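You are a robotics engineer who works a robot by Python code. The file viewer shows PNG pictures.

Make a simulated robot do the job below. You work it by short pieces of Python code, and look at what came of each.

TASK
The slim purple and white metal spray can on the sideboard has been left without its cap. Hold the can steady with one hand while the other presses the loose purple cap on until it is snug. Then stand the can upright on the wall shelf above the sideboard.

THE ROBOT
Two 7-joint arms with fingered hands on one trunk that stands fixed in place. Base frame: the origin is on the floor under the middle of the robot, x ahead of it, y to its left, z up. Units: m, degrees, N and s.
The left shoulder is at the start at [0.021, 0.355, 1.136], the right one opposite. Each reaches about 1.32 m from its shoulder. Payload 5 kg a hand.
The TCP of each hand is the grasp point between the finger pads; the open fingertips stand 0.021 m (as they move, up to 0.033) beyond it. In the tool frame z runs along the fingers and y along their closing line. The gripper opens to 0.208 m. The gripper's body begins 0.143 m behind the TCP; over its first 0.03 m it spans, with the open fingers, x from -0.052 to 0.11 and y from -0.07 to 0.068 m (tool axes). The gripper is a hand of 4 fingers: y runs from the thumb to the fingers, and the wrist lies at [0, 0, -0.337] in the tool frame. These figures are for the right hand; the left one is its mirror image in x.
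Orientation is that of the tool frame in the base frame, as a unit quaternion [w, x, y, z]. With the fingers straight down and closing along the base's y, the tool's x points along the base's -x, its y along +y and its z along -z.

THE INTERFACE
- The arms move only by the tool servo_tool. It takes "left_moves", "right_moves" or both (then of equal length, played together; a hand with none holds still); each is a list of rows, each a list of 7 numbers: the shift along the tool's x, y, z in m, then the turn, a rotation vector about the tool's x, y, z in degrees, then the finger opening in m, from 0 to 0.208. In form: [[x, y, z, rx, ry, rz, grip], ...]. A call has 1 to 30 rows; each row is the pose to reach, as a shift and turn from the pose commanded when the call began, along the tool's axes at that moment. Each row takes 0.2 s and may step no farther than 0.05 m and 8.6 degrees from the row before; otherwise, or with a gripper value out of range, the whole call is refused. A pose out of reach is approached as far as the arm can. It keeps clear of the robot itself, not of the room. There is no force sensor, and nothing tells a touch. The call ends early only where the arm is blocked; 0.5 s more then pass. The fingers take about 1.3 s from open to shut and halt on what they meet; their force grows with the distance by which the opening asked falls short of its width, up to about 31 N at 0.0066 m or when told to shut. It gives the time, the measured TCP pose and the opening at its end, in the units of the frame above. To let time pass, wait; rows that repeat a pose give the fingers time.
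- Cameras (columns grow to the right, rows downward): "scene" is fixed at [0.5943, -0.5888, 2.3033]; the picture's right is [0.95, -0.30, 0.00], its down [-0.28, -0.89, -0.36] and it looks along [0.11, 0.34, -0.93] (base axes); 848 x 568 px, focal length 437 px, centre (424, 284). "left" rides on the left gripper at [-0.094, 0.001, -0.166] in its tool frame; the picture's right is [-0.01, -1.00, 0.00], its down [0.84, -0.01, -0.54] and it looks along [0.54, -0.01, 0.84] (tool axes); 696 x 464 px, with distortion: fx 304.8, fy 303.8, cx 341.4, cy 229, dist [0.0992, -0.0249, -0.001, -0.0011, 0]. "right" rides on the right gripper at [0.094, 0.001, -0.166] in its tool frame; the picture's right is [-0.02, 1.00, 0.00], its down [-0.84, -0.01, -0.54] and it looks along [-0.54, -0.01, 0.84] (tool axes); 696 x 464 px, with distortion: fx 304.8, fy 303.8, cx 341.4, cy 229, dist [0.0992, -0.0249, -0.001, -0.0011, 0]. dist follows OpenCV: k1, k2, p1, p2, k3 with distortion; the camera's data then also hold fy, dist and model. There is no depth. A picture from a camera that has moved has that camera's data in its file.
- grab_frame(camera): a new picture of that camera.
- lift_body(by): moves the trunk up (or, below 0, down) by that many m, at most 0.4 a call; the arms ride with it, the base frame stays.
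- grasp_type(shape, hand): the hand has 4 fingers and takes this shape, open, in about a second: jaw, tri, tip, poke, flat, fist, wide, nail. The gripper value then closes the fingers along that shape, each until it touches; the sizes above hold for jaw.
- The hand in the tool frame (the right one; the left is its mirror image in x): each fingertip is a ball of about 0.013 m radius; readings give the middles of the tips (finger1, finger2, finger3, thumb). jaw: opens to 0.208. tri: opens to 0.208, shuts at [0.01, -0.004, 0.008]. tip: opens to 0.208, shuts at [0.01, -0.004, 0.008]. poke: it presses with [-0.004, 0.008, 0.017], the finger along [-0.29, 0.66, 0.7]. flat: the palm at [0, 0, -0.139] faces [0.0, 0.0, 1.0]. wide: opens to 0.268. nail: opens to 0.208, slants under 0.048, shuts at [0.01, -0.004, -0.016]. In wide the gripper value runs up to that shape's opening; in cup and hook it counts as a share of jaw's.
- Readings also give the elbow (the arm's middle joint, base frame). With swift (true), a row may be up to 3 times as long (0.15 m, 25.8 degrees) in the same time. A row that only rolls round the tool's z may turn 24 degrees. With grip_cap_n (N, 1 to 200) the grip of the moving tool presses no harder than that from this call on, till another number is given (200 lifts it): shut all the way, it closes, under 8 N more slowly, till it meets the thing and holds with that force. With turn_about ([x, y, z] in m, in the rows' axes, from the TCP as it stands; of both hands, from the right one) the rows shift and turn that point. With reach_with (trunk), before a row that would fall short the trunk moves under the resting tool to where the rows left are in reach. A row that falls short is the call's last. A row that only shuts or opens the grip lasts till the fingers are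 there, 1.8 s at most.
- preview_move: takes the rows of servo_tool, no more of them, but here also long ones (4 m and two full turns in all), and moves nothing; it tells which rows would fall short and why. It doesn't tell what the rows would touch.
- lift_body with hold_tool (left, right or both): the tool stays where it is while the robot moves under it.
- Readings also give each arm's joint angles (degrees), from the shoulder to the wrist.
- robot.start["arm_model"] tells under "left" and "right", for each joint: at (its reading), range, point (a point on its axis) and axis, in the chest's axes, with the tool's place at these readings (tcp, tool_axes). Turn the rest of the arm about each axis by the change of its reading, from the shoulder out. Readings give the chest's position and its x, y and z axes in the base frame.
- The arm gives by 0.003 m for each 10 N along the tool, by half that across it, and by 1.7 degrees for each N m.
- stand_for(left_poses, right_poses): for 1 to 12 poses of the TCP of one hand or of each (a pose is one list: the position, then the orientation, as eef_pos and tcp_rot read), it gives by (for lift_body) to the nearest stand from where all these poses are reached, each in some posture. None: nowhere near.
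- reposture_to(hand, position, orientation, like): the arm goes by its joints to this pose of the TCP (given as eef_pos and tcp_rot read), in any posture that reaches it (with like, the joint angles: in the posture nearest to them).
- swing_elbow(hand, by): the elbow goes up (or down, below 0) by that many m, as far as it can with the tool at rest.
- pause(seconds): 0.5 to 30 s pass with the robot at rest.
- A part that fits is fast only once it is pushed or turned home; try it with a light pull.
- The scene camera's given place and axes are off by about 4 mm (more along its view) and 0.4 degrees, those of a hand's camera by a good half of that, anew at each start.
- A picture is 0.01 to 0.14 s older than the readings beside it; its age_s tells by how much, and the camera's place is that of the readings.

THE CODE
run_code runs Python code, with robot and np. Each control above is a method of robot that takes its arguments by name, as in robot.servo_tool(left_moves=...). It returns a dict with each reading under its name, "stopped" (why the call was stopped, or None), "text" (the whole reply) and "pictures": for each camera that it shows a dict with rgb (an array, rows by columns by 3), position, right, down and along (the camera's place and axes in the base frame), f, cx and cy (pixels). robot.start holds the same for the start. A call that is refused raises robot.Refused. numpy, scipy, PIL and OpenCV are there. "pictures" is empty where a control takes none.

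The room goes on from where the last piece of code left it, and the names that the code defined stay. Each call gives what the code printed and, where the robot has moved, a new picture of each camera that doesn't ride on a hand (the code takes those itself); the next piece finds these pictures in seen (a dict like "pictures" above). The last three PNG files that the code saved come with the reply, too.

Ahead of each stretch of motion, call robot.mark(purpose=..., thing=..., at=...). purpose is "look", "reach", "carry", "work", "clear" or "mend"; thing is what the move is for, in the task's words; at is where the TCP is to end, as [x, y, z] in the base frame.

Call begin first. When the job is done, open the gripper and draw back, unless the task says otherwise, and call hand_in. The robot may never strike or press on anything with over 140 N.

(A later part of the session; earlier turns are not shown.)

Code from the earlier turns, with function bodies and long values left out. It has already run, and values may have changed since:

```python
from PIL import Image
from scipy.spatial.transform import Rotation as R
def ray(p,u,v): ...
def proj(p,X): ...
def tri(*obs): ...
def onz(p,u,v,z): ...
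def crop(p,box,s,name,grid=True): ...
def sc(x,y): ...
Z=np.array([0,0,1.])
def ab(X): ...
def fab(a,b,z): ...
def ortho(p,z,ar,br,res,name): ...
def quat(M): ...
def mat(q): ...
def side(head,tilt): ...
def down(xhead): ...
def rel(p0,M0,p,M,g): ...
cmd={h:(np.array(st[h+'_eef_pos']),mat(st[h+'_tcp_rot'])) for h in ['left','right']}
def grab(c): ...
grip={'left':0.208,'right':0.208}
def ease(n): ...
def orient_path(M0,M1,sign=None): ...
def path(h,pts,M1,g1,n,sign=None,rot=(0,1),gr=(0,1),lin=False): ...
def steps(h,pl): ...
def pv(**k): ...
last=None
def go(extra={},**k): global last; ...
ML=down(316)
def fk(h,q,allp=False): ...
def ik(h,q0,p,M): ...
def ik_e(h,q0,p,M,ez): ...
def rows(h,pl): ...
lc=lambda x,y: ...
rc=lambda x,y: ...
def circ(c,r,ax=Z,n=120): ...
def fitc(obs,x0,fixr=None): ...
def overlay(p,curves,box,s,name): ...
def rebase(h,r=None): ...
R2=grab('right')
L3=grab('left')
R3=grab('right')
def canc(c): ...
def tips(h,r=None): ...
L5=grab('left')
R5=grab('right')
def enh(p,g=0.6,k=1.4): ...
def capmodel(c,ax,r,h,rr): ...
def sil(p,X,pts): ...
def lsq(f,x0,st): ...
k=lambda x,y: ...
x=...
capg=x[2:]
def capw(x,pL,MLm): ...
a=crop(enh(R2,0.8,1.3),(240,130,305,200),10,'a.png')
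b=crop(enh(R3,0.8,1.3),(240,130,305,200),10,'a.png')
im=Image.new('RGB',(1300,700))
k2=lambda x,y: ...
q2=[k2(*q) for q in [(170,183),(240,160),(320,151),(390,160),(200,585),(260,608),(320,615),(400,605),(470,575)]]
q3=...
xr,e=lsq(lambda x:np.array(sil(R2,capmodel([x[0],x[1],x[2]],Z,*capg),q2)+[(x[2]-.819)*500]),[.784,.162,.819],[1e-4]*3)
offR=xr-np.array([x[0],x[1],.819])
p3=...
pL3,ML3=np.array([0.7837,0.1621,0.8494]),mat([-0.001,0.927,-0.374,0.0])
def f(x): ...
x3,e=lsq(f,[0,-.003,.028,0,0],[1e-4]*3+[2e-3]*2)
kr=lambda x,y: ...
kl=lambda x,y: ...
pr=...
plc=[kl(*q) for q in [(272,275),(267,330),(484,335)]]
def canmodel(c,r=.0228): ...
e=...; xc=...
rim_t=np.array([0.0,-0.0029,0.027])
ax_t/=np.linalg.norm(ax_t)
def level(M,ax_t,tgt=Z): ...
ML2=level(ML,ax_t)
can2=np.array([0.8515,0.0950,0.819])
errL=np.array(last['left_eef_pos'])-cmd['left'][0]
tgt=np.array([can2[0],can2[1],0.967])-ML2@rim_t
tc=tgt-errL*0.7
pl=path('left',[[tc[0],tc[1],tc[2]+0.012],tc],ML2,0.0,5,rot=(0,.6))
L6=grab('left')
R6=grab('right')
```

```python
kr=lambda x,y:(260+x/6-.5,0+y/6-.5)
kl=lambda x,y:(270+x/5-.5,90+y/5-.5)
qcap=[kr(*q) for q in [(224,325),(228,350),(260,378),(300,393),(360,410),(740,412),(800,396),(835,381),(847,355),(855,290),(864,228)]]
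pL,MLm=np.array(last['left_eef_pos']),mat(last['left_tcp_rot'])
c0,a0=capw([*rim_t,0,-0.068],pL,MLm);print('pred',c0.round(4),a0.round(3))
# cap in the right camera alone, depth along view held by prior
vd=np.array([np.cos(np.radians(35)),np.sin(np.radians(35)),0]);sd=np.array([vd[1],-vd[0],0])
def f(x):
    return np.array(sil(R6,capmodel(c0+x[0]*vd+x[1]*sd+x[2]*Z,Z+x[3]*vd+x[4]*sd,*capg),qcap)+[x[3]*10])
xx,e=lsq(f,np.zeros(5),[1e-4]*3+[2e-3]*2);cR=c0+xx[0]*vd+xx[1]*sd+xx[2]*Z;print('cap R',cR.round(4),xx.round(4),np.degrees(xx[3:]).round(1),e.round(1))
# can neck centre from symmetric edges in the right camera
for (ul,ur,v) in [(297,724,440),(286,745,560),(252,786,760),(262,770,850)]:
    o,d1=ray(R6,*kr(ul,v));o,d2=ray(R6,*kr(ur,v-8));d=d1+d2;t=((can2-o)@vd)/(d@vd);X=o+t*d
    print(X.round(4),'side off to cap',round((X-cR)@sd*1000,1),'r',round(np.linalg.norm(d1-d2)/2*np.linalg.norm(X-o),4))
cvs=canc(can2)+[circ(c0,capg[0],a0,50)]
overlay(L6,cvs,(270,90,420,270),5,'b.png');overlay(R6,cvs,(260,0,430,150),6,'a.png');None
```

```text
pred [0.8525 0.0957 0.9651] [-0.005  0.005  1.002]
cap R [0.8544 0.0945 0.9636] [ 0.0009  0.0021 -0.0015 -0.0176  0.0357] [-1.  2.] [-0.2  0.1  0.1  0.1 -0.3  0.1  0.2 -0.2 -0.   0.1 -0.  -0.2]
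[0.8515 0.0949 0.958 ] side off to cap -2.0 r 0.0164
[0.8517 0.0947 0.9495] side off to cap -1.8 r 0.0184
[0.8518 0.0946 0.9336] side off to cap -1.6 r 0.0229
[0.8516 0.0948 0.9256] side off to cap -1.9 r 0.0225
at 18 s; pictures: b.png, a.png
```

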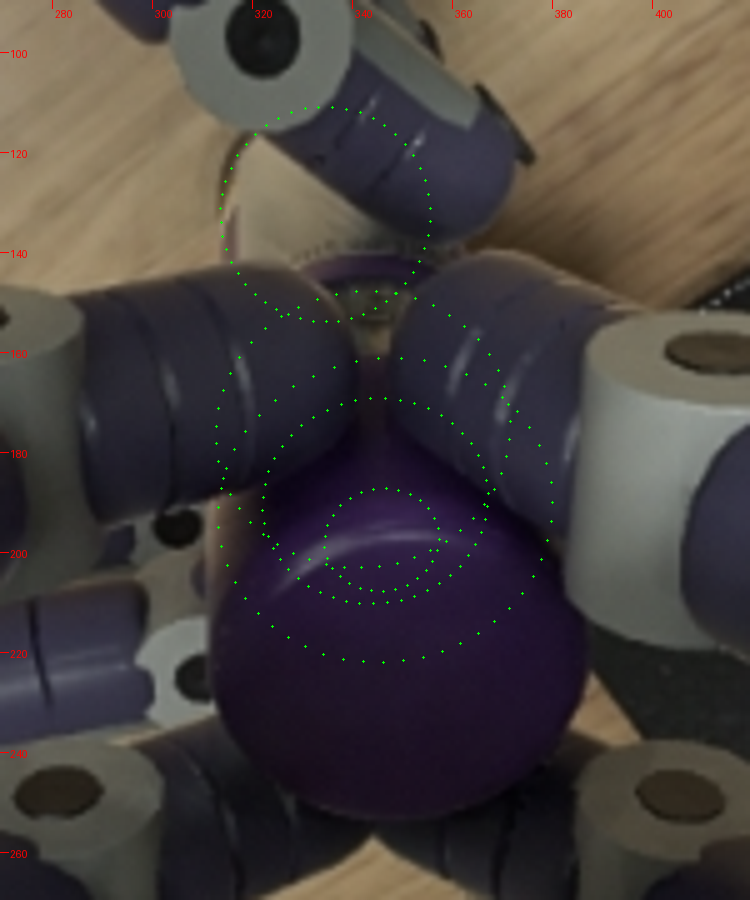

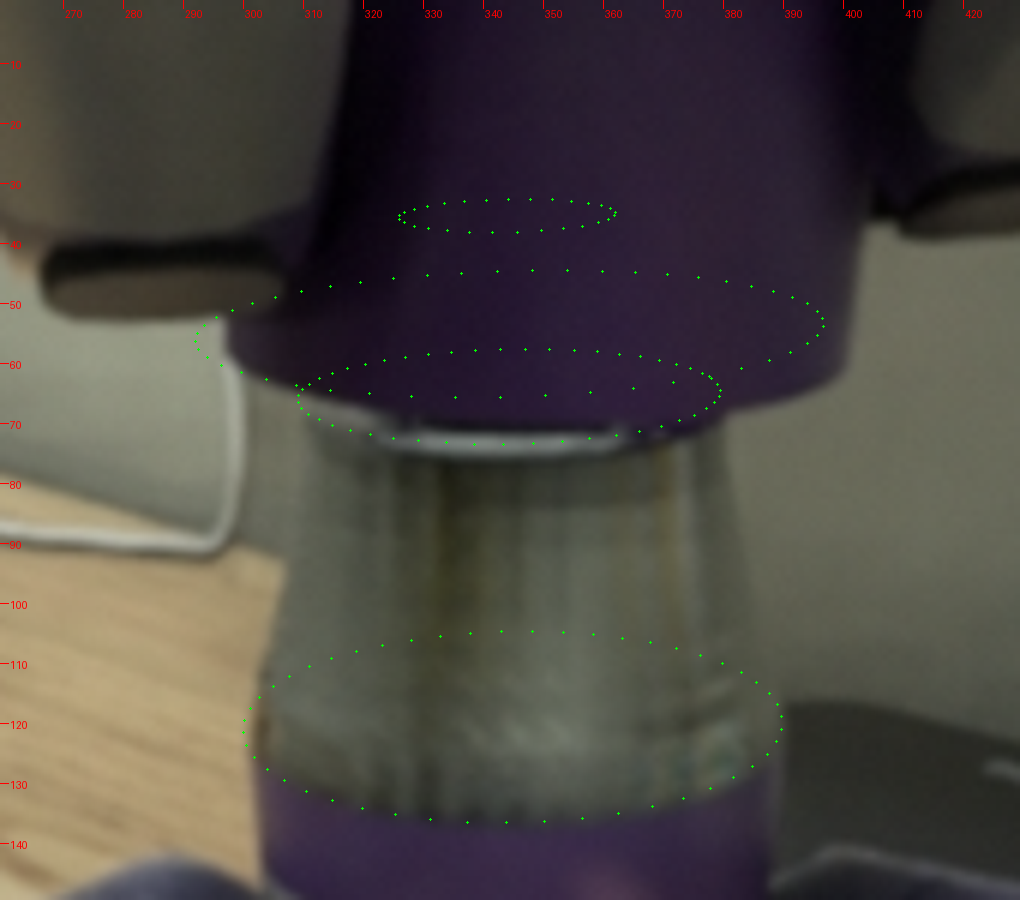

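```python
p0_,M0_=cmd['left']
rim0=p0_+M0_@rim_t
Rc=R.from_rotvec(np.cross(Z+0.033*sd-0.004*vd,Z)).as_matrix()
ML3=Rc@M0_
rim1=rim0-0.0019*sd-0.0007*vd
seat=rim1-[0,0,0.027]-ML3@rim_t
robot.mark(purpose='work',thing='press the purple cap onto the spray can',at=[float(v) for v in seat])
Mh=R.from_rotvec(0.6*R.from_matrix(Rc).as_rotvec()).as_matrix()@M0_
pl=[(0.4*rim0+0.6*rim1-[0,0,.002]-Mh@rim_t,Mh,0.0)]+[(rim1-[0,0,d]-ML3@rim_t,ML3,0.0) for d in [.005,.010,.015,.020,.024,.027]]
r=go(left=pl)
L7=grab('left');R7=grab('right')
crop(enh(R7,0.7,1.3),(260,10,430,170),6,'a.png');crop(enh(L7),(270,90,420,270),5,'b.png');None
```

```text
time: 19.7
left_eef_pos: [0.8469, 0.095, 0.9689]
left_tcp_rot: [-0.021, 0.927, -0.374, 0.029]
left_finger_gap: 0.013
left_shape: tri
left_fingertips: [[-0.0291, 0.0119, 0.0047], [0.029, 0.0084, 0.005], [0.0289, -0.012, 0.0061], [-0.0305, -0.0149, 0.0058]]
left_joint angles: [119.3, 8.5, -122.7, 65.8, -55.4, 77.8, 92.1]
left_elbow: [0.4739, 0.3996, 1.3655]
right_eef_pos: [0.8452, 0.0945, 0.8805]
right_tcp_rot: [-0.202, 0.709, 0.223, 0.638]
right_finger_gap: 0.0421
right_shape: jaw
right_fingertips: [[0.0291, 0.034, 0.0087], [-0.0297, 0.034, 0.0089], [-0.0286, -0.0333, 0.0076], [0.0301, -0.0318, 0.0087]]
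right_joint angles: [46.6, 22.3, -63.6, 106.6, -7.8, -40.4, 147.5]
right_elbow: [0.3821, -0.5175, 0.813]
left joints allow a turn about the tool's z of: [270.0, -90.0]
trunk travel left (down, up): [-0.513, 0.108]
chest position: [0.0005, 0.0001, 1.1359]
chest axes: [[1.0, 0.0, -0.0035], [0.0, 1.0, 0.0], [0.0035, 0.0, 1.0]]
stopped None
left err mm [-1.   1.7  2.1] deg [-0.13 -0.38 -0.01]
right err mm [-1.2  0.1 -1.1] deg [0.09 0.06 0.02]
at 20 s; pictures: scene, a.png, b.png
```

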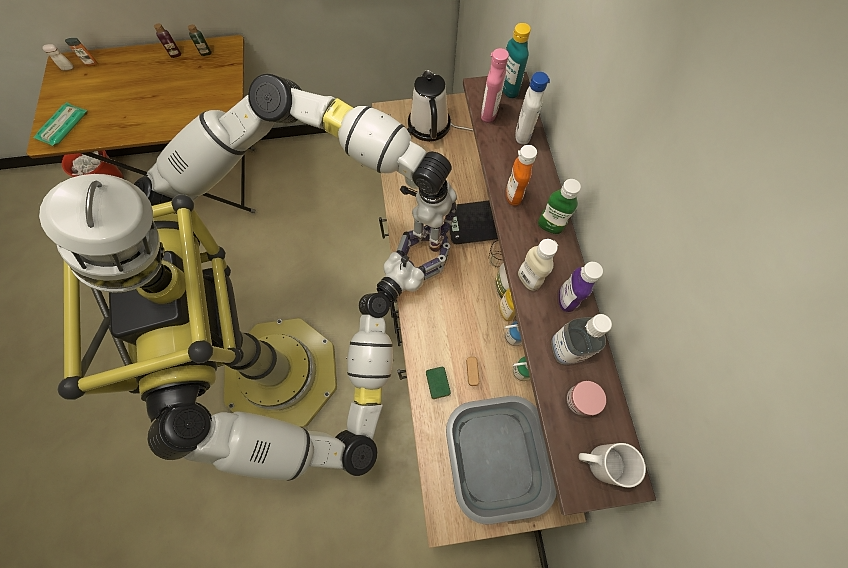

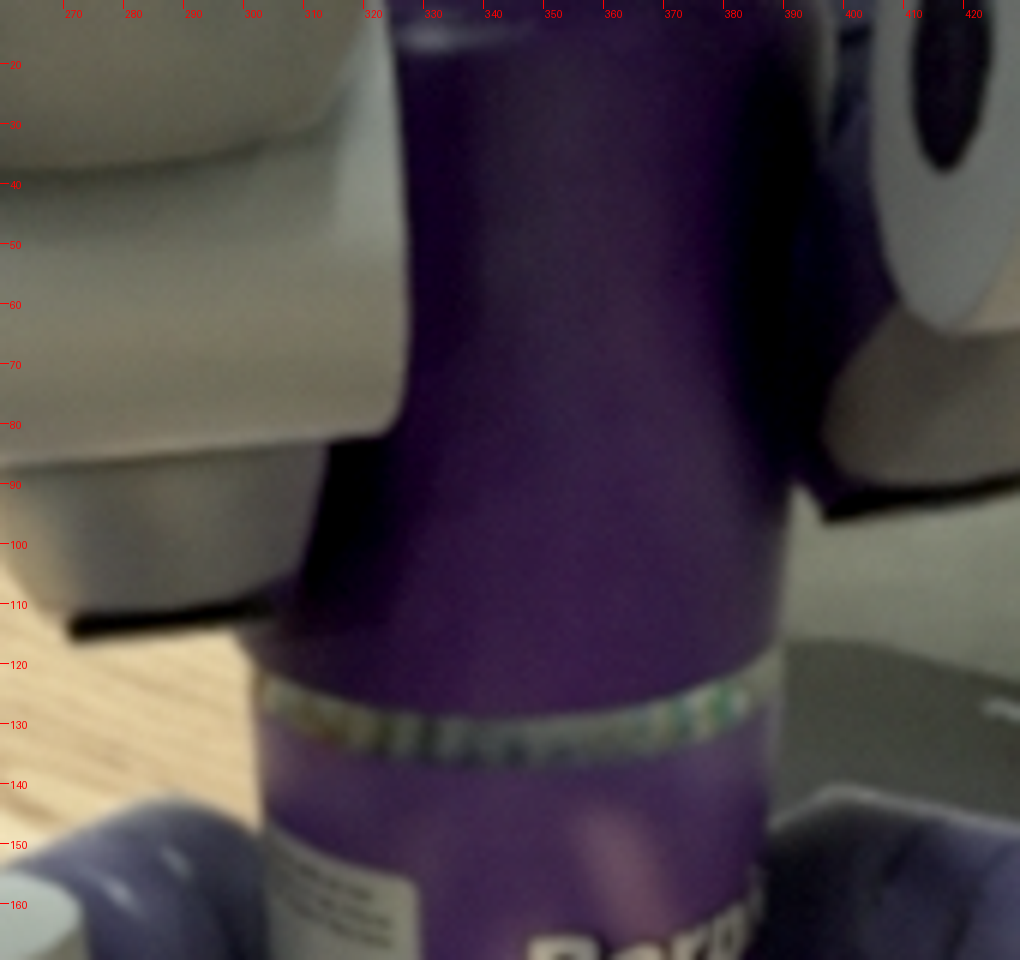

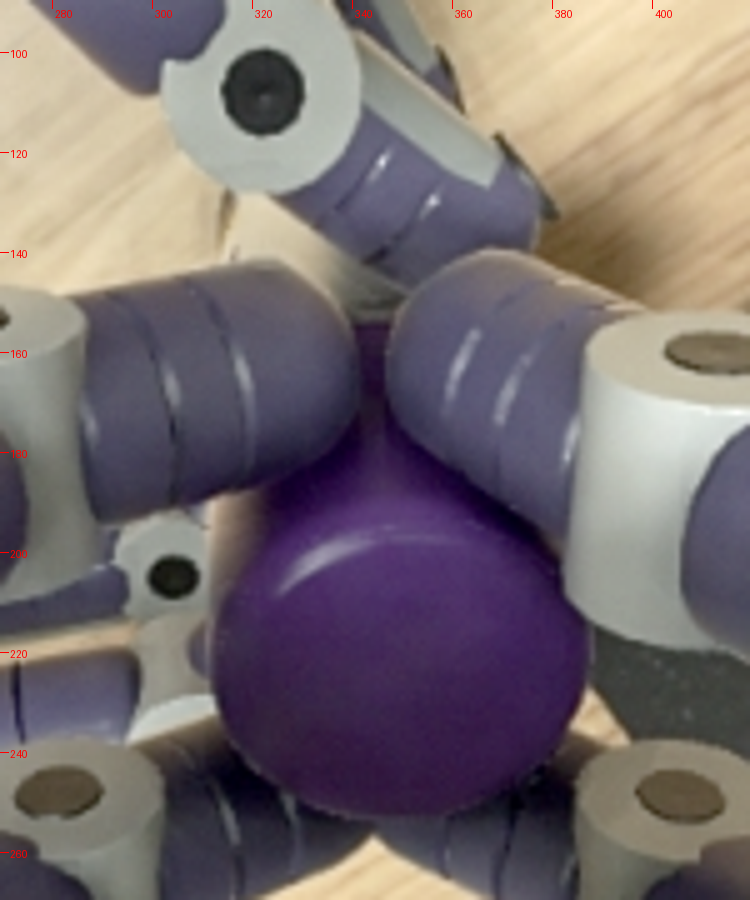

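```python
p0_,M0_=cmd['left']
robot.mark(purpose='work',thing='press the purple cap on until snug',at=[float(v) for v in p0_-[0,0,.003]])
pl=[(p0_-[0,0,d],M0_,0.0) for d in [.003,.006,.008,.009]]
r=go(left=pl)
L8=grab('left');R8=grab('right')
crop(enh(R8,0.7,1.3),(260,10,430,170),6,'a.png');crop(enh(L8),(270,90,420,270),5,'b.png');None
```

```text
time: 20.7
left_eef_pos: [0.8467, 0.094, 0.9669]
left_tcp_rot: [-0.022, 0.927, -0.373, 0.031]
left_finger_gap: 0.013
left_shape: tri
left_fingertips: [[-0.0291, 0.0119, 0.0047], [0.0291, 0.0075, 0.0044], [0.0289, -0.012, 0.0061], [-0.0305, -0.0149, 0.0058]]
left_joint angles: [119.3, 8.5, -122.7, 66.0, -55.7, 77.5, 92.3]
left_elbow: [0.4746, 0.3979, 1.3634]
right_eef_pos: [0.8452, 0.0945, 0.8805]
right_tcp_rot: [-0.201, 0.709, 0.224, 0.638]
right_finger_gap: 0.0421
right_shape: jaw
right_fingertips: [[0.0291, 0.034, 0.0087], [-0.0297, 0.034, 0.0089], [-0.0286, -0.0333, 0.0076], [0.0301, -0.0318, 0.0087]]
right_joint angles: [46.6, 22.2, -63.6, 106.6, -7.9, -40.4, 147.5]
right_elbow: [0.3825, -0.5161, 0.8132]
left joints allow a turn about the tool's z of: [270.0, -90.0]
trunk travel left (down, up): [-0.513, 0.108]
chest position: [-0.0002, 0.0004, 1.1354]
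chest axes: [[1.0, 0.0, -0.0028], [0.0, 1.0, 0.0], [0.0028, 0.0, 1.0]]
stopped None
left err mm [-1.2  0.7  9.1] deg [-0.11 -0.64  0.09]
right err mm [-1.2  0.1 -1.1] deg [-0.07  0.01  0.03]
at 21 s; pictures: scene, a.png, b.png
```

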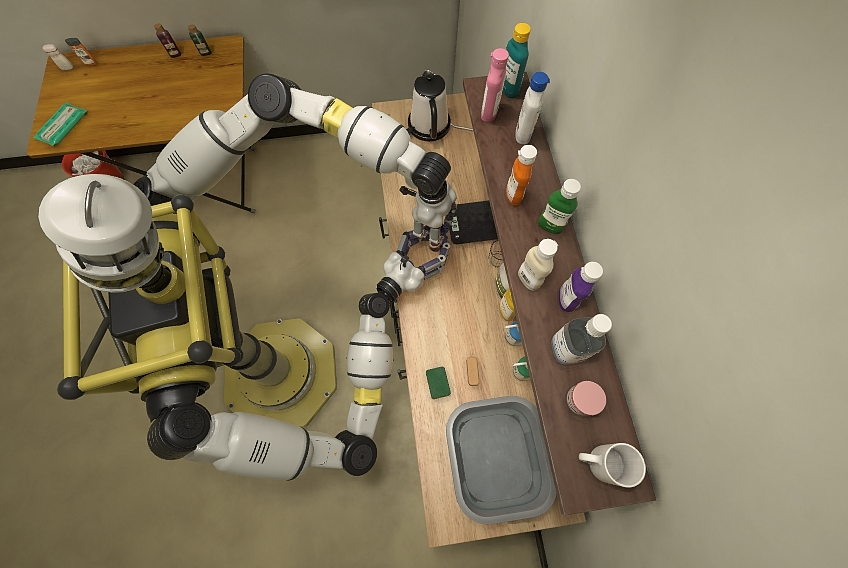

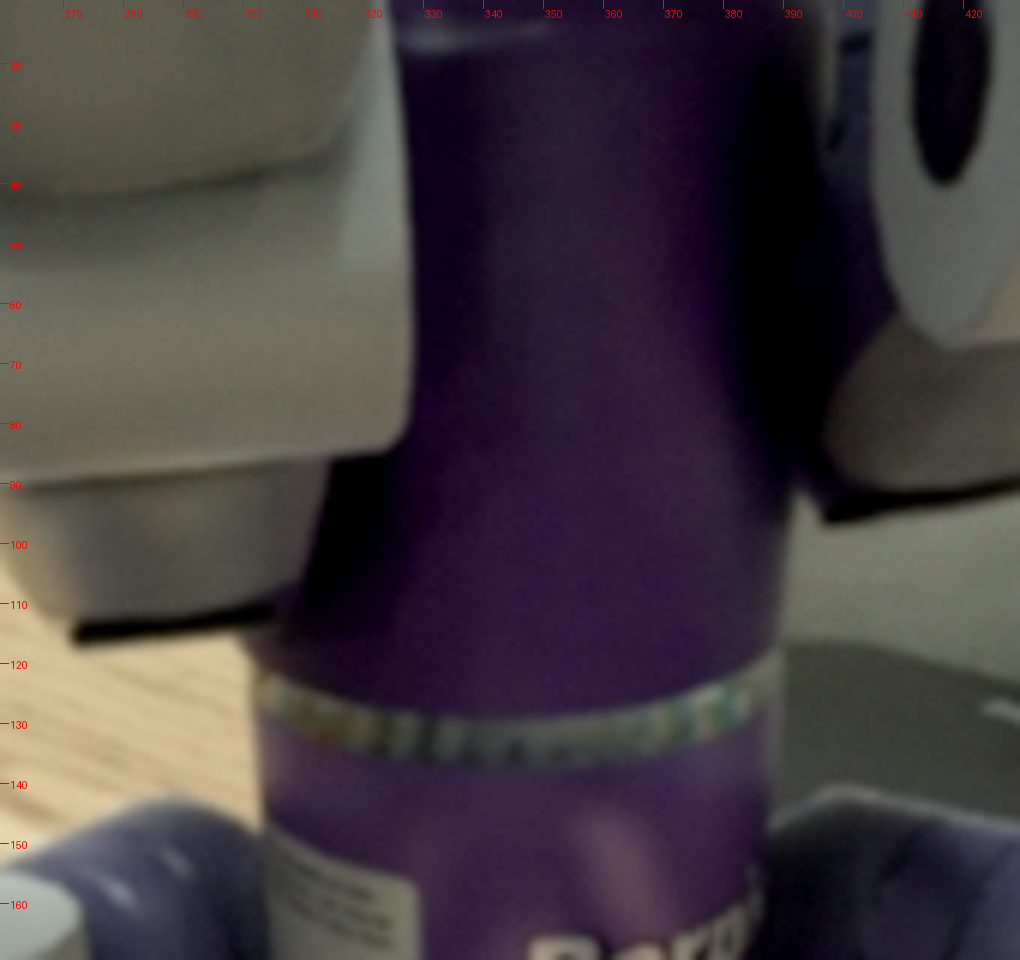

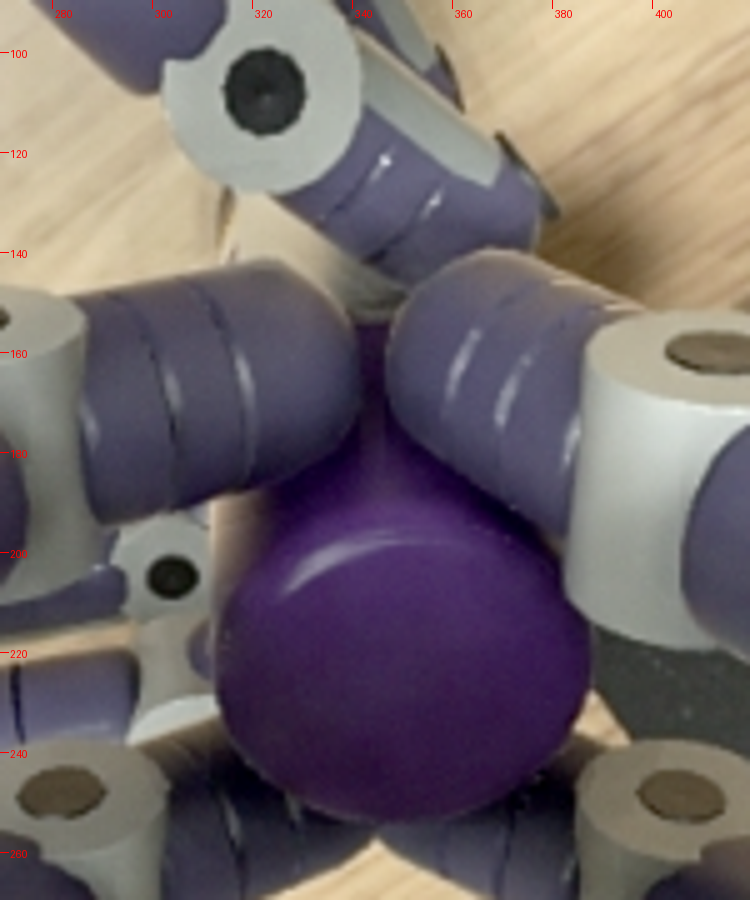

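```python
p0_,M0_=cmd['left'];print(p0_)
robot.mark(purpose='work',thing='light pull to check the purple cap is snug',at=[float(v) for v in p0_+[0,0,.0155]])
pl=[(p0_+[0,0,d],M0_,0.0) for d in [.006,.011,.014,.0155]]
r=go(left=pl)
L9=grab('left');R9=grab('right')
crop(enh(R9,0.7,1.3),(260,10,430,170),6,'a.png');crop(enh(L9),(270,90,420,270),5,'b.png')
for nm,p in [('7',R7),('8',R8),('9',R9)]:
    g=p['rgb'][120:146,338:352,1].astype(float).mean(1);print(nm,g.round(0).astype(int))
for nm,p in [('8',R8),('9',R9)]:
    g=p['rgb'][286:306,338:352,0].astype(float).mean(1);print(nm,g.round(0).astype(int))
```

```text
[0.84786373 0.09331834 0.95777457]
time: 22.0
left_eef_pos: [0.8479, 0.0942, 0.9696]
left_tcp_rot: [-0.02, 0.926, -0.375, 0.029]
left_finger_gap: 0.0127
left_shape: tri
left_fingertips: [[-0.0291, 0.0119, 0.0047], [0.0291, 0.0075, 0.0044], [0.0289, -0.012, 0.0061], [-0.031, -0.0145, 0.0056]]
left_joint angles: [119.3, 8.4, -122.4, 65.6, -55.5, 78.1, 92.0]
left_elbow: [0.4753, 0.3966, 1.3643]
right_eef_pos: [0.8453, 0.0942, 0.8811]
right_tcp_rot: [-0.201, 0.707, 0.225, 0.64]
right_finger_gap: 0.0421
right_shape: jaw
right_fingertips: [[0.0291, 0.034, 0.0087], [-0.0297, 0.034, 0.0089], [-0.0286, -0.0333, 0.0076], [0.0301, -0.0318, 0.0087]]
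right_joint angles: [46.7, 22.3, -63.7, 106.7, -7.9, -40.3, 147.3]
right_elbow: [0.3807, -0.518, 0.8127]
left joints allow a turn about the tool's z of: [270.0, -90.0]
trunk travel left (down, up): [-0.513, 0.108]
chest position: [0.0004, -0.0012, 1.136]
chest axes: [[1.0, 0.0, -0.0038], [0.0, 1.0, 0.0], [0.0038, 0.0, 1.0]]
stopped None
left err mm [ 0.   0.9 -3.7] deg [-0.23 -0.34 -0.16]
right err mm [-1.1 -0.2 -0.5] deg [-0.04 -0.32  0.11]
7 [27 27 27 28 28 28 29 29 31 39 50 56 56 53 49 44 41 38 37 35 35 35 35 34
 34 34]
8 [25 25 25 25 25 26 26 26 28 35 46 52 52 49 45 41 38 37 35 33 32 32 32 31
 31 31]
9 [26 26 26 26 26 27 28 35 45 53 56 56 54 51 48 46 45 41 37 35 34 34 34 34
 33 32]
8 [ 38  37  36  36  35  33  31  30  34  48  64  72  70  74  88 103 109 112
 115 117]
9 [ 39  39  39  37  36  36  34  32  35  50  68  76  74  74  84  96 104 110
 114 118]
at 22 s; pictures: scene, a.png, b.png
```

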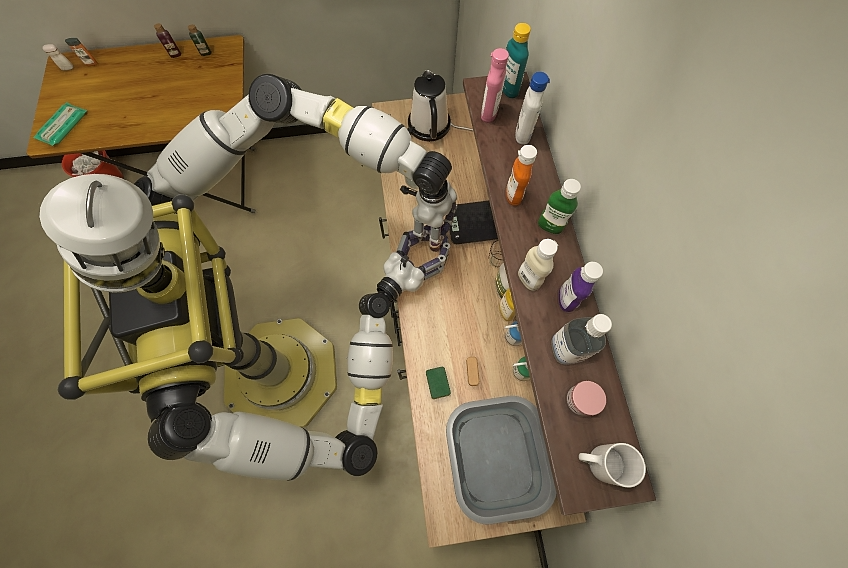

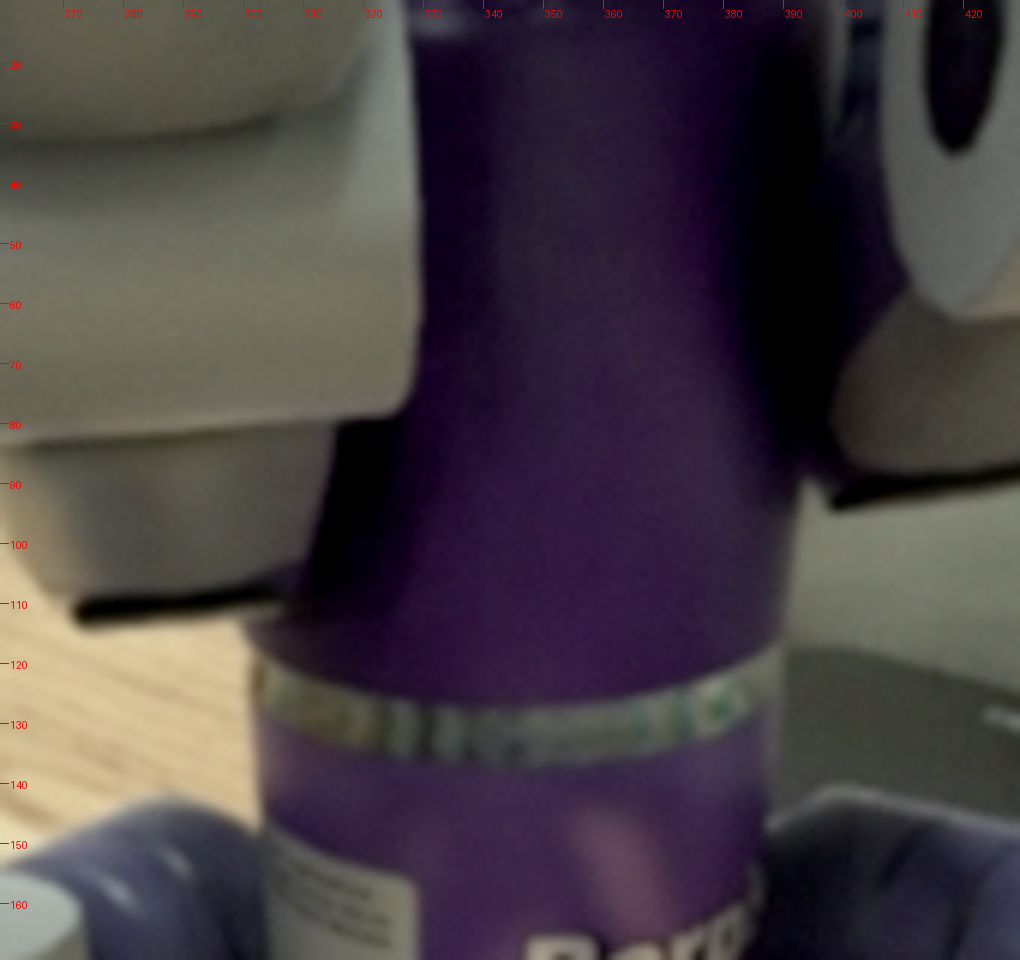

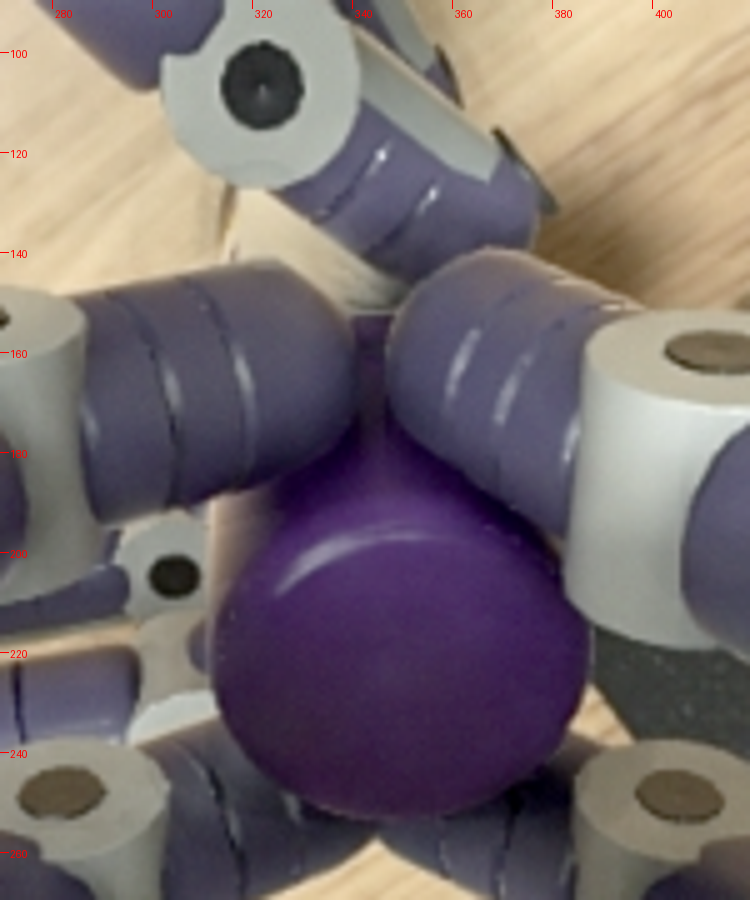

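```python
p0_,M0_=cmd['left']
robot.mark(purpose='work',thing='press the purple cap home',at=[0.847,0.094,0.966])
pl=[(p0_-[0,0,d],M0_,0.0) for d in [.005,.010,.014,.017,.0185]]
r=go(left=pl)
L10=grab('left');R10=grab('right')
crop(enh(R10,0.7,1.3),(260,10,430,170),6,'a.png');crop(enh(L10),(270,90,420,270),5,'b.png')
for nm,p in [('8',R8),('9',R9),('10',R10)]:
    g=p['rgb'][120:146,338:352,1].astype(float).mean(1);print(nm,g.round(0).astype(int))
```

```text
time: 23.2
left_eef_pos: [0.8475, 0.0932, 0.969]
left_tcp_rot: [-0.021, 0.927, -0.373, 0.031]
left_finger_gap: 0.013
left_shape: tri
left_fingertips: [[-0.0291, 0.0119, 0.0047], [0.0291, 0.0075, 0.0044], [0.0286, -0.0108, 0.0054], [-0.031, -0.0145, 0.0056]]
left_joint angles: [119.2, 8.5, -122.4, 65.9, -55.9, 77.6, 92.4]
left_elbow: [0.4725, 0.4002, 1.3626]
right_eef_pos: [0.845, 0.0944, 0.8805]
right_tcp_rot: [-0.201, 0.709, 0.224, 0.638]
right_finger_gap: 0.0421
right_shape: jaw
right_fingertips: [[0.0291, 0.034, 0.0087], [-0.0297, 0.034, 0.0089], [-0.0286, -0.0333, 0.0076], [0.0301, -0.0318, 0.0087]]
right_joint angles: [46.6, 22.2, -63.6, 106.5, -7.8, -40.3, 147.4]
right_elbow: [0.3853, -0.5152, 0.8119]
left joints allow a turn about the tool's z of: [270.0, -90.0]
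trunk travel left (down, up): [-0.513, 0.108]
chest position: [-0.0002, 0.0004, 1.1358]
chest axes: [[1.0, 0.0, -0.0025], [0.0, 1.0, 0.0001], [0.0025, -0.0001, 1.0]]
stopped None
left err mm [-0.4 -0.1 14.2] deg [-0.22 -0.6   0.09]
right err mm [-1.4  0.  -1.1] deg [-0.07  0.01  0.03]
8 [25 25 25 25 25 26 26 26 28 35 46 52 52 49 45 41 38 37 35 33 32 32 32 31
 31 31]
9 [26 26 26 26 26 27 28 35 45 53 56 56 54 51 48 46 45 41 37 35 34 34 34 34
 33 32]
10 [25 25 26 26 26 26 27 31 41 49 52 53 53 50 47 45 43 40 36 33 32 32 32 32
 31 31]
at 23 s; pictures: scene, a.png, b.png
```

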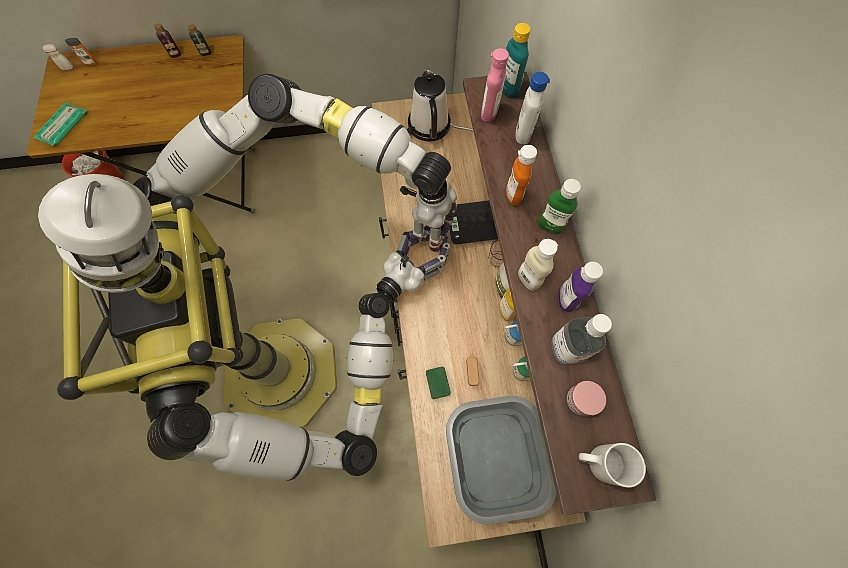

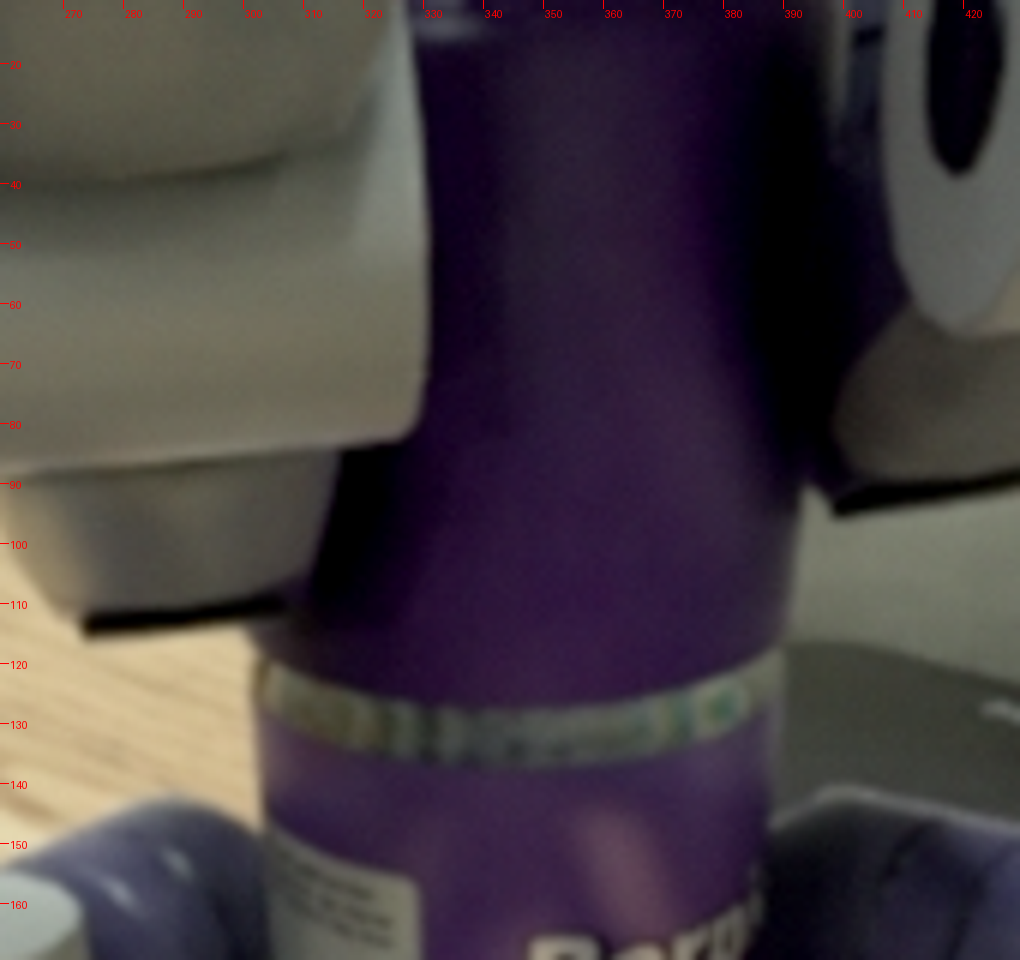

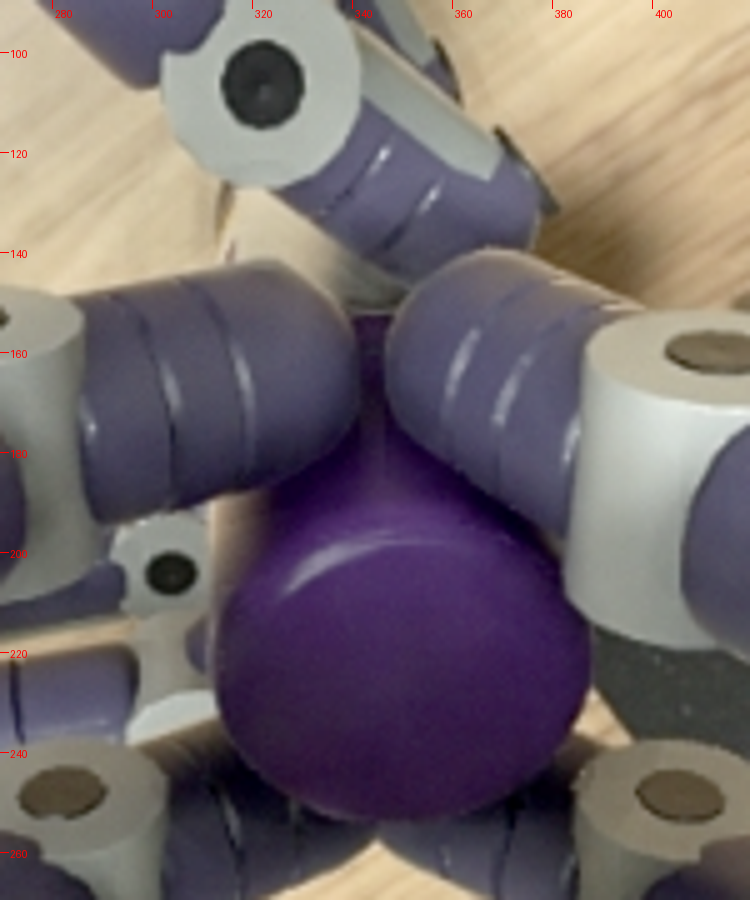

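```python
p0_,M0_=cmd['left']
park=np.array([0.56,0.47,1.16])
robot.mark(purpose='clear',thing='purple cap',at=[float(v) for v in park])
pn=np.array([p0_[0],p0_[1],0.9685])
pl=[(p0_+[0,0,.008],M0_,0.0),(pn,M0_,0.0),(pn,M0_,0.05)]
sv=cmd['left'],grip['left']
cmd['left']=(pn,M0_);grip['left']=0.05
pl2=path('left',[pn+[0,0,.045],pn+[-0.015,0.012,.085],[0.72,0.24,1.11],park],down(310),0.09,17,rot=(.2,1),gr=(0.1,.6))
cmd['left'],grip['left']=sv
pl+=pl2
for p,M,g in pl:print(p.round(3),round(g,3))
pv(left=pl)
```

```text
[0.848 0.093 0.963] 0.0
[0.848 0.093 0.968] 0.0
[0.848 0.093 0.968] 0.05
[0.848 0.093 0.981] 0.05
[0.848 0.093 1.006] 0.05
[0.84  0.1   1.043] 0.053
[0.823 0.115 1.064] 0.058
[0.802 0.138 1.078] 0.063
[0.777 0.167 1.089] 0.069
[0.752 0.199 1.099] 0.074
[0.728 0.23  1.107] 0.079
[0.706 0.258 1.115] 0.085
[0.684 0.287 1.124] 0.09
[0.663 0.317 1.131] 0.09
[0.642 0.346 1.138] 0.09
[0.621 0.377 1.145] 0.09
[0.6   0.407 1.151] 0.09
[0.58  0.438 1.156] 0.09
[0.567 0.459 1.159] 0.09
[0.56 0.47 1.16] 0.09
left max step (np.float64(0.0413), np.float64(0.59))
every row is in reach
left fingertips at the last pose, as now bent (base frame): [[0.531, 0.486, 1.151], [0.572, 0.445, 1.153], [0.586, 0.457, 1.151], [0.551, 0.505, 1.15]]
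at 23 s; pictures: scene
```

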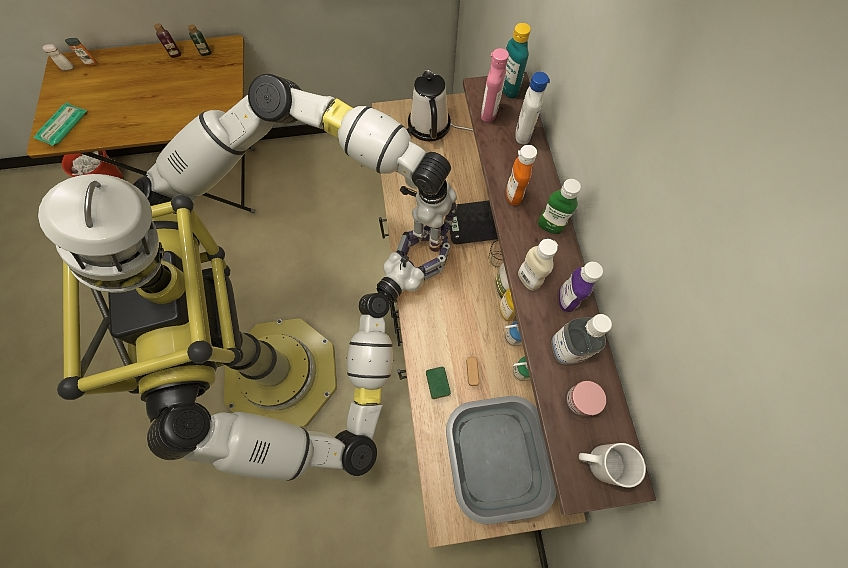

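```python
r=go(left=pl)
R11=grab('right');L11=grab('left')
crop(enh(R11,0.7,1.3),(260,0,430,170),6,'a.png');Image.fromarray(L11['rgb']).save('l.png');Image.fromarray(R11['rgb']).save('r.png')
for nm,p in [('10',R10),('11',R11)]:
    g=p['rgb'][120:146,338:352,1].astype(float).mean(1);print(nm,g.round(0).astype(int))
```

```text
time: 28.5
left_eef_pos: [0.5595, 0.4702, 1.1571]
left_tcp_rot: [0.002, 0.906, -0.424, 0.005]
left_finger_gap: 0.0889
left_shape: tri
left_fingertips: [[-0.0293, 0.0571, 0.0093], [0.029, 0.0572, 0.0094], [0.0294, -0.0577, 0.0079], [-0.0303, -0.0569, 0.0082]]
left_joint angles: [148.1, 56.5, -121.7, 105.2, -57.0, 100.3, 83.0]
left_elbow: [0.1993, 0.7636, 1.3856]
right_eef_pos: [0.845, 0.0948, 0.8805]
right_tcp_rot: [-0.201, 0.709, 0.224, 0.638]
right_finger_gap: 0.0421
right_shape: jaw
right_fingertips: [[0.0291, 0.034, 0.0087], [-0.0297, 0.034, 0.0089], [-0.0286, -0.0333, 0.0076], [0.0301, -0.0318, 0.0087]]
right_joint angles: [46.5, 22.2, -63.6, 106.6, -7.8, -40.3, 147.3]
right_elbow: [0.3853, -0.5152, 0.8119]
left joints allow a turn about the tool's z of: [260.0, -90.0]
trunk travel left (down, up): [-0.513, 0.108]
chest position: [0.0009, -0.0004, 1.1357]
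chest axes: [[1.0, 0.0, -0.0036], [0.0, 1.0, 0.0002], [0.0036, -0.0002, 1.0]]
stopped None
left err mm [-0.5  0.2 -2.9] deg [-0.45 -0.42 -0.16]
right err mm [-1.4  0.4 -1.1] deg [-0.07  0.01  0.03]
10 [25 25 26 26 26 26 27 31 41 49 52 53 53 50 47 45 43 40 36 33 32 32 32 32
 31 31]
11 [42 42 42 42 42 42 42 45 51 57 60 62 64 65 65 64 62 61 63 65 64 63 61 60
 60 59]
at 28 s; pictures: scene, a.png, l.png, r.png
```

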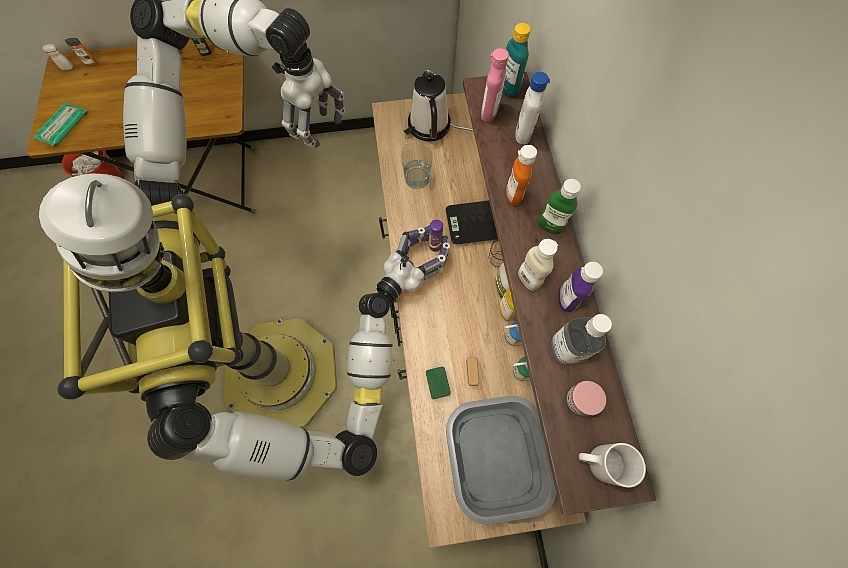

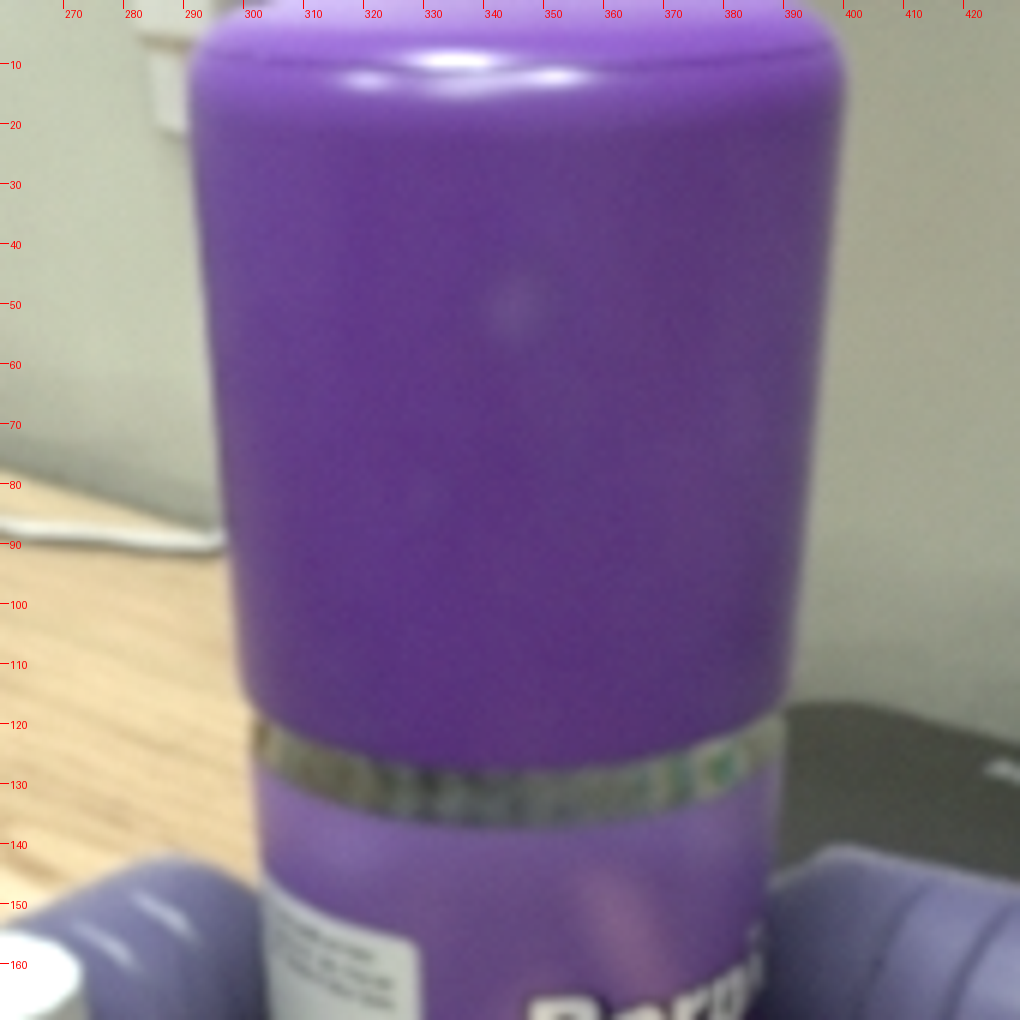

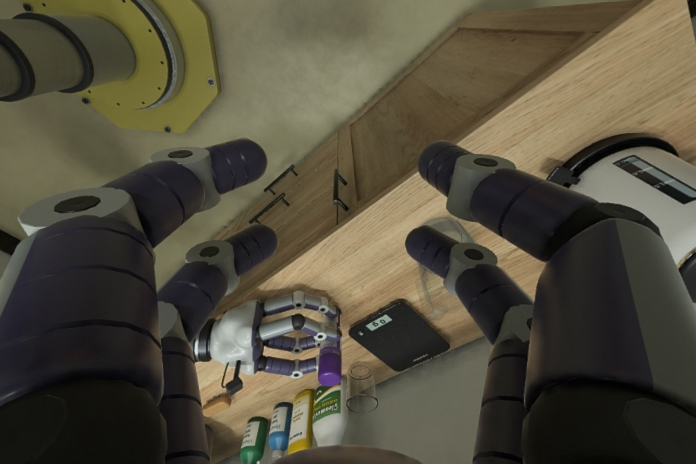

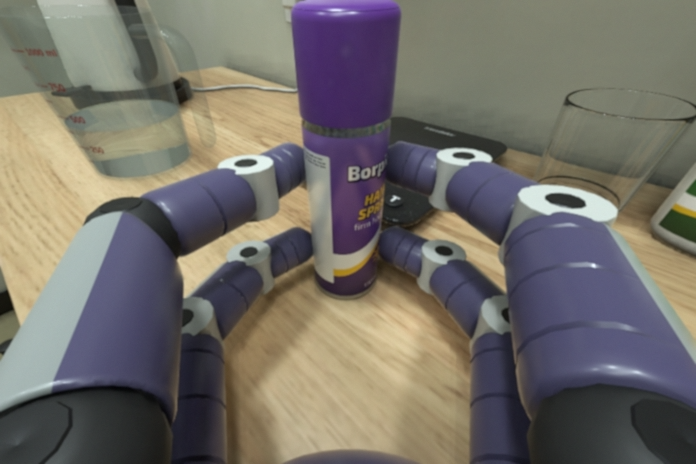

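```python
MS=side(-7,6)
hgt=0.8805-0.819
zs=1.289
preS=fab(0.875,0.272,zs+hgt+0.028)
p0_=cmd['right'][0]
print(ab(p0_),preS)
plS=path('right',[p0_+[0,0,0.04],fab(0.805,0.235,1.08),fab(0.815,0.255,1.27),fab(0.835,0.266,1.355),preS],MS,0.0,20,rot=(.08,.92))
for p,M,g in plS:print(ab(p))
pv(right=plS+[(fab(0.995,0.275,zs+hgt+0.02),MS,0),(fab(0.995,0.275,zs+hgt),MS,0),(fab(0.8,0.27,zs+hgt+0.02),MS,0)])
```

```text
[0.8212 0.2256 0.8816] [0.90677747 0.13177107 1.3785    ]
[0.8212 0.2256 0.8914]
[0.8212 0.2256 0.9108]
[0.8207 0.2258 0.94  ]
[0.8179 0.2268 0.969 ]
[0.8138 0.2285 0.998 ]
[0.8096 0.2306 1.0269]
[0.8062 0.233  1.0559]
[0.8049 0.2354 1.0849]
[0.805 0.238 1.114]
[0.8058 0.2409 1.1431]
[0.8072 0.244  1.1722]
[0.809  0.2473 1.2013]
[0.8113 0.2505 1.2303]
[0.8139 0.2538 1.259 ]
[0.8171 0.2572 1.2885]
[0.8224 0.2614 1.3195]
[0.8307 0.2651 1.3466]
[0.846  0.2677 1.3654]
[0.8646 0.2705 1.3748]
[0.875  0.272  1.3785]
right max step (np.float64(0.1961), np.float64(2.78))
every row is in reach
right fingertips at the last pose, as now bent (base frame): [[0.839, 0.106, 1.399], [0.833, 0.107, 1.341], [0.841, 0.174, 1.341], [0.847, 0.172, 1.4]]
at 28 s; pictures: scene
```

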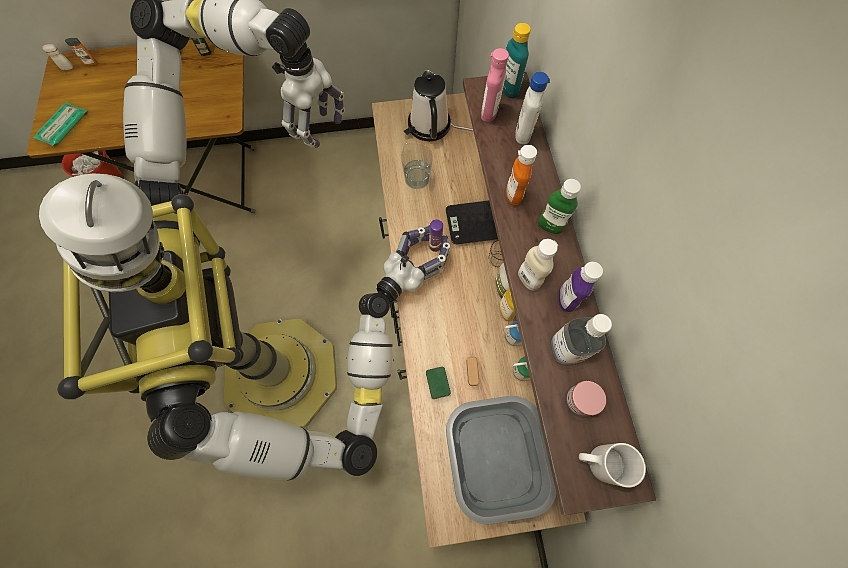

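```python
robot.mark(purpose='carry',thing='spray can to the wall shelf',at=[float(v) for v in preS])
r=go(right=plS)
R12=grab('right');S12=grab('scene')
Image.fromarray(R12['rgb']).resize((1392,928),Image.BICUBIC).save('r.png');crop(S12,(400,30,600,260),5,'a.png');None
```

```text
time: 32.9
left_eef_pos: [0.5576, 0.471, 1.1556]
left_tcp_rot: [0.0, 0.906, -0.424, 0.001]
left_finger_gap: 0.089
left_shape: tri
left_fingertips: [[-0.0291, 0.0584, 0.0089], [0.029, 0.0572, 0.0094], [0.0294, -0.0577, 0.0079], [-0.0303, -0.0569, 0.0082]]
left_joint angles: [147.7, 56.5, -121.3, 105.2, -57.2, 100.7, 83.1]
left_elbow: [0.2023, 0.7619, 1.3833]
right_eef_pos: [0.9055, 0.1315, 1.3793]
right_tcp_rot: [0.041, 0.742, -0.046, 0.667]
right_finger_gap: 0.0418
right_shape: jaw
right_fingertips: [[0.0291, 0.034, 0.0087], [-0.0287, 0.0351, 0.0082], [-0.0289, -0.0321, 0.0077], [0.0301, -0.0318, 0.0087]]
right_joint angles: [87.4, -14.4, -50.9, 76.8, -10.8, -95.7, 142.6]
right_elbow: [0.5057, -0.1981, 1.1365]
right joints allow a turn about the tool's z of: [10.0, -360.0]
trunk travel left (down, up): [-0.513, 0.108]
chest position: [0.0007, -0.0003, 1.1355]
chest axes: [[1.0, 0.0, -0.0035], [0.0, 1.0, 0.0001], [0.0035, -0.0001, 1.0]]
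stopped None
left err mm [-2.4  1.  -4.4] deg [-0.05 -0.1  -0.16]
right err mm [-1.3 -0.3  0.8] deg [ 0.04  0.09 -0.07]
at 33 s; pictures: scene, r.png, a.png
```

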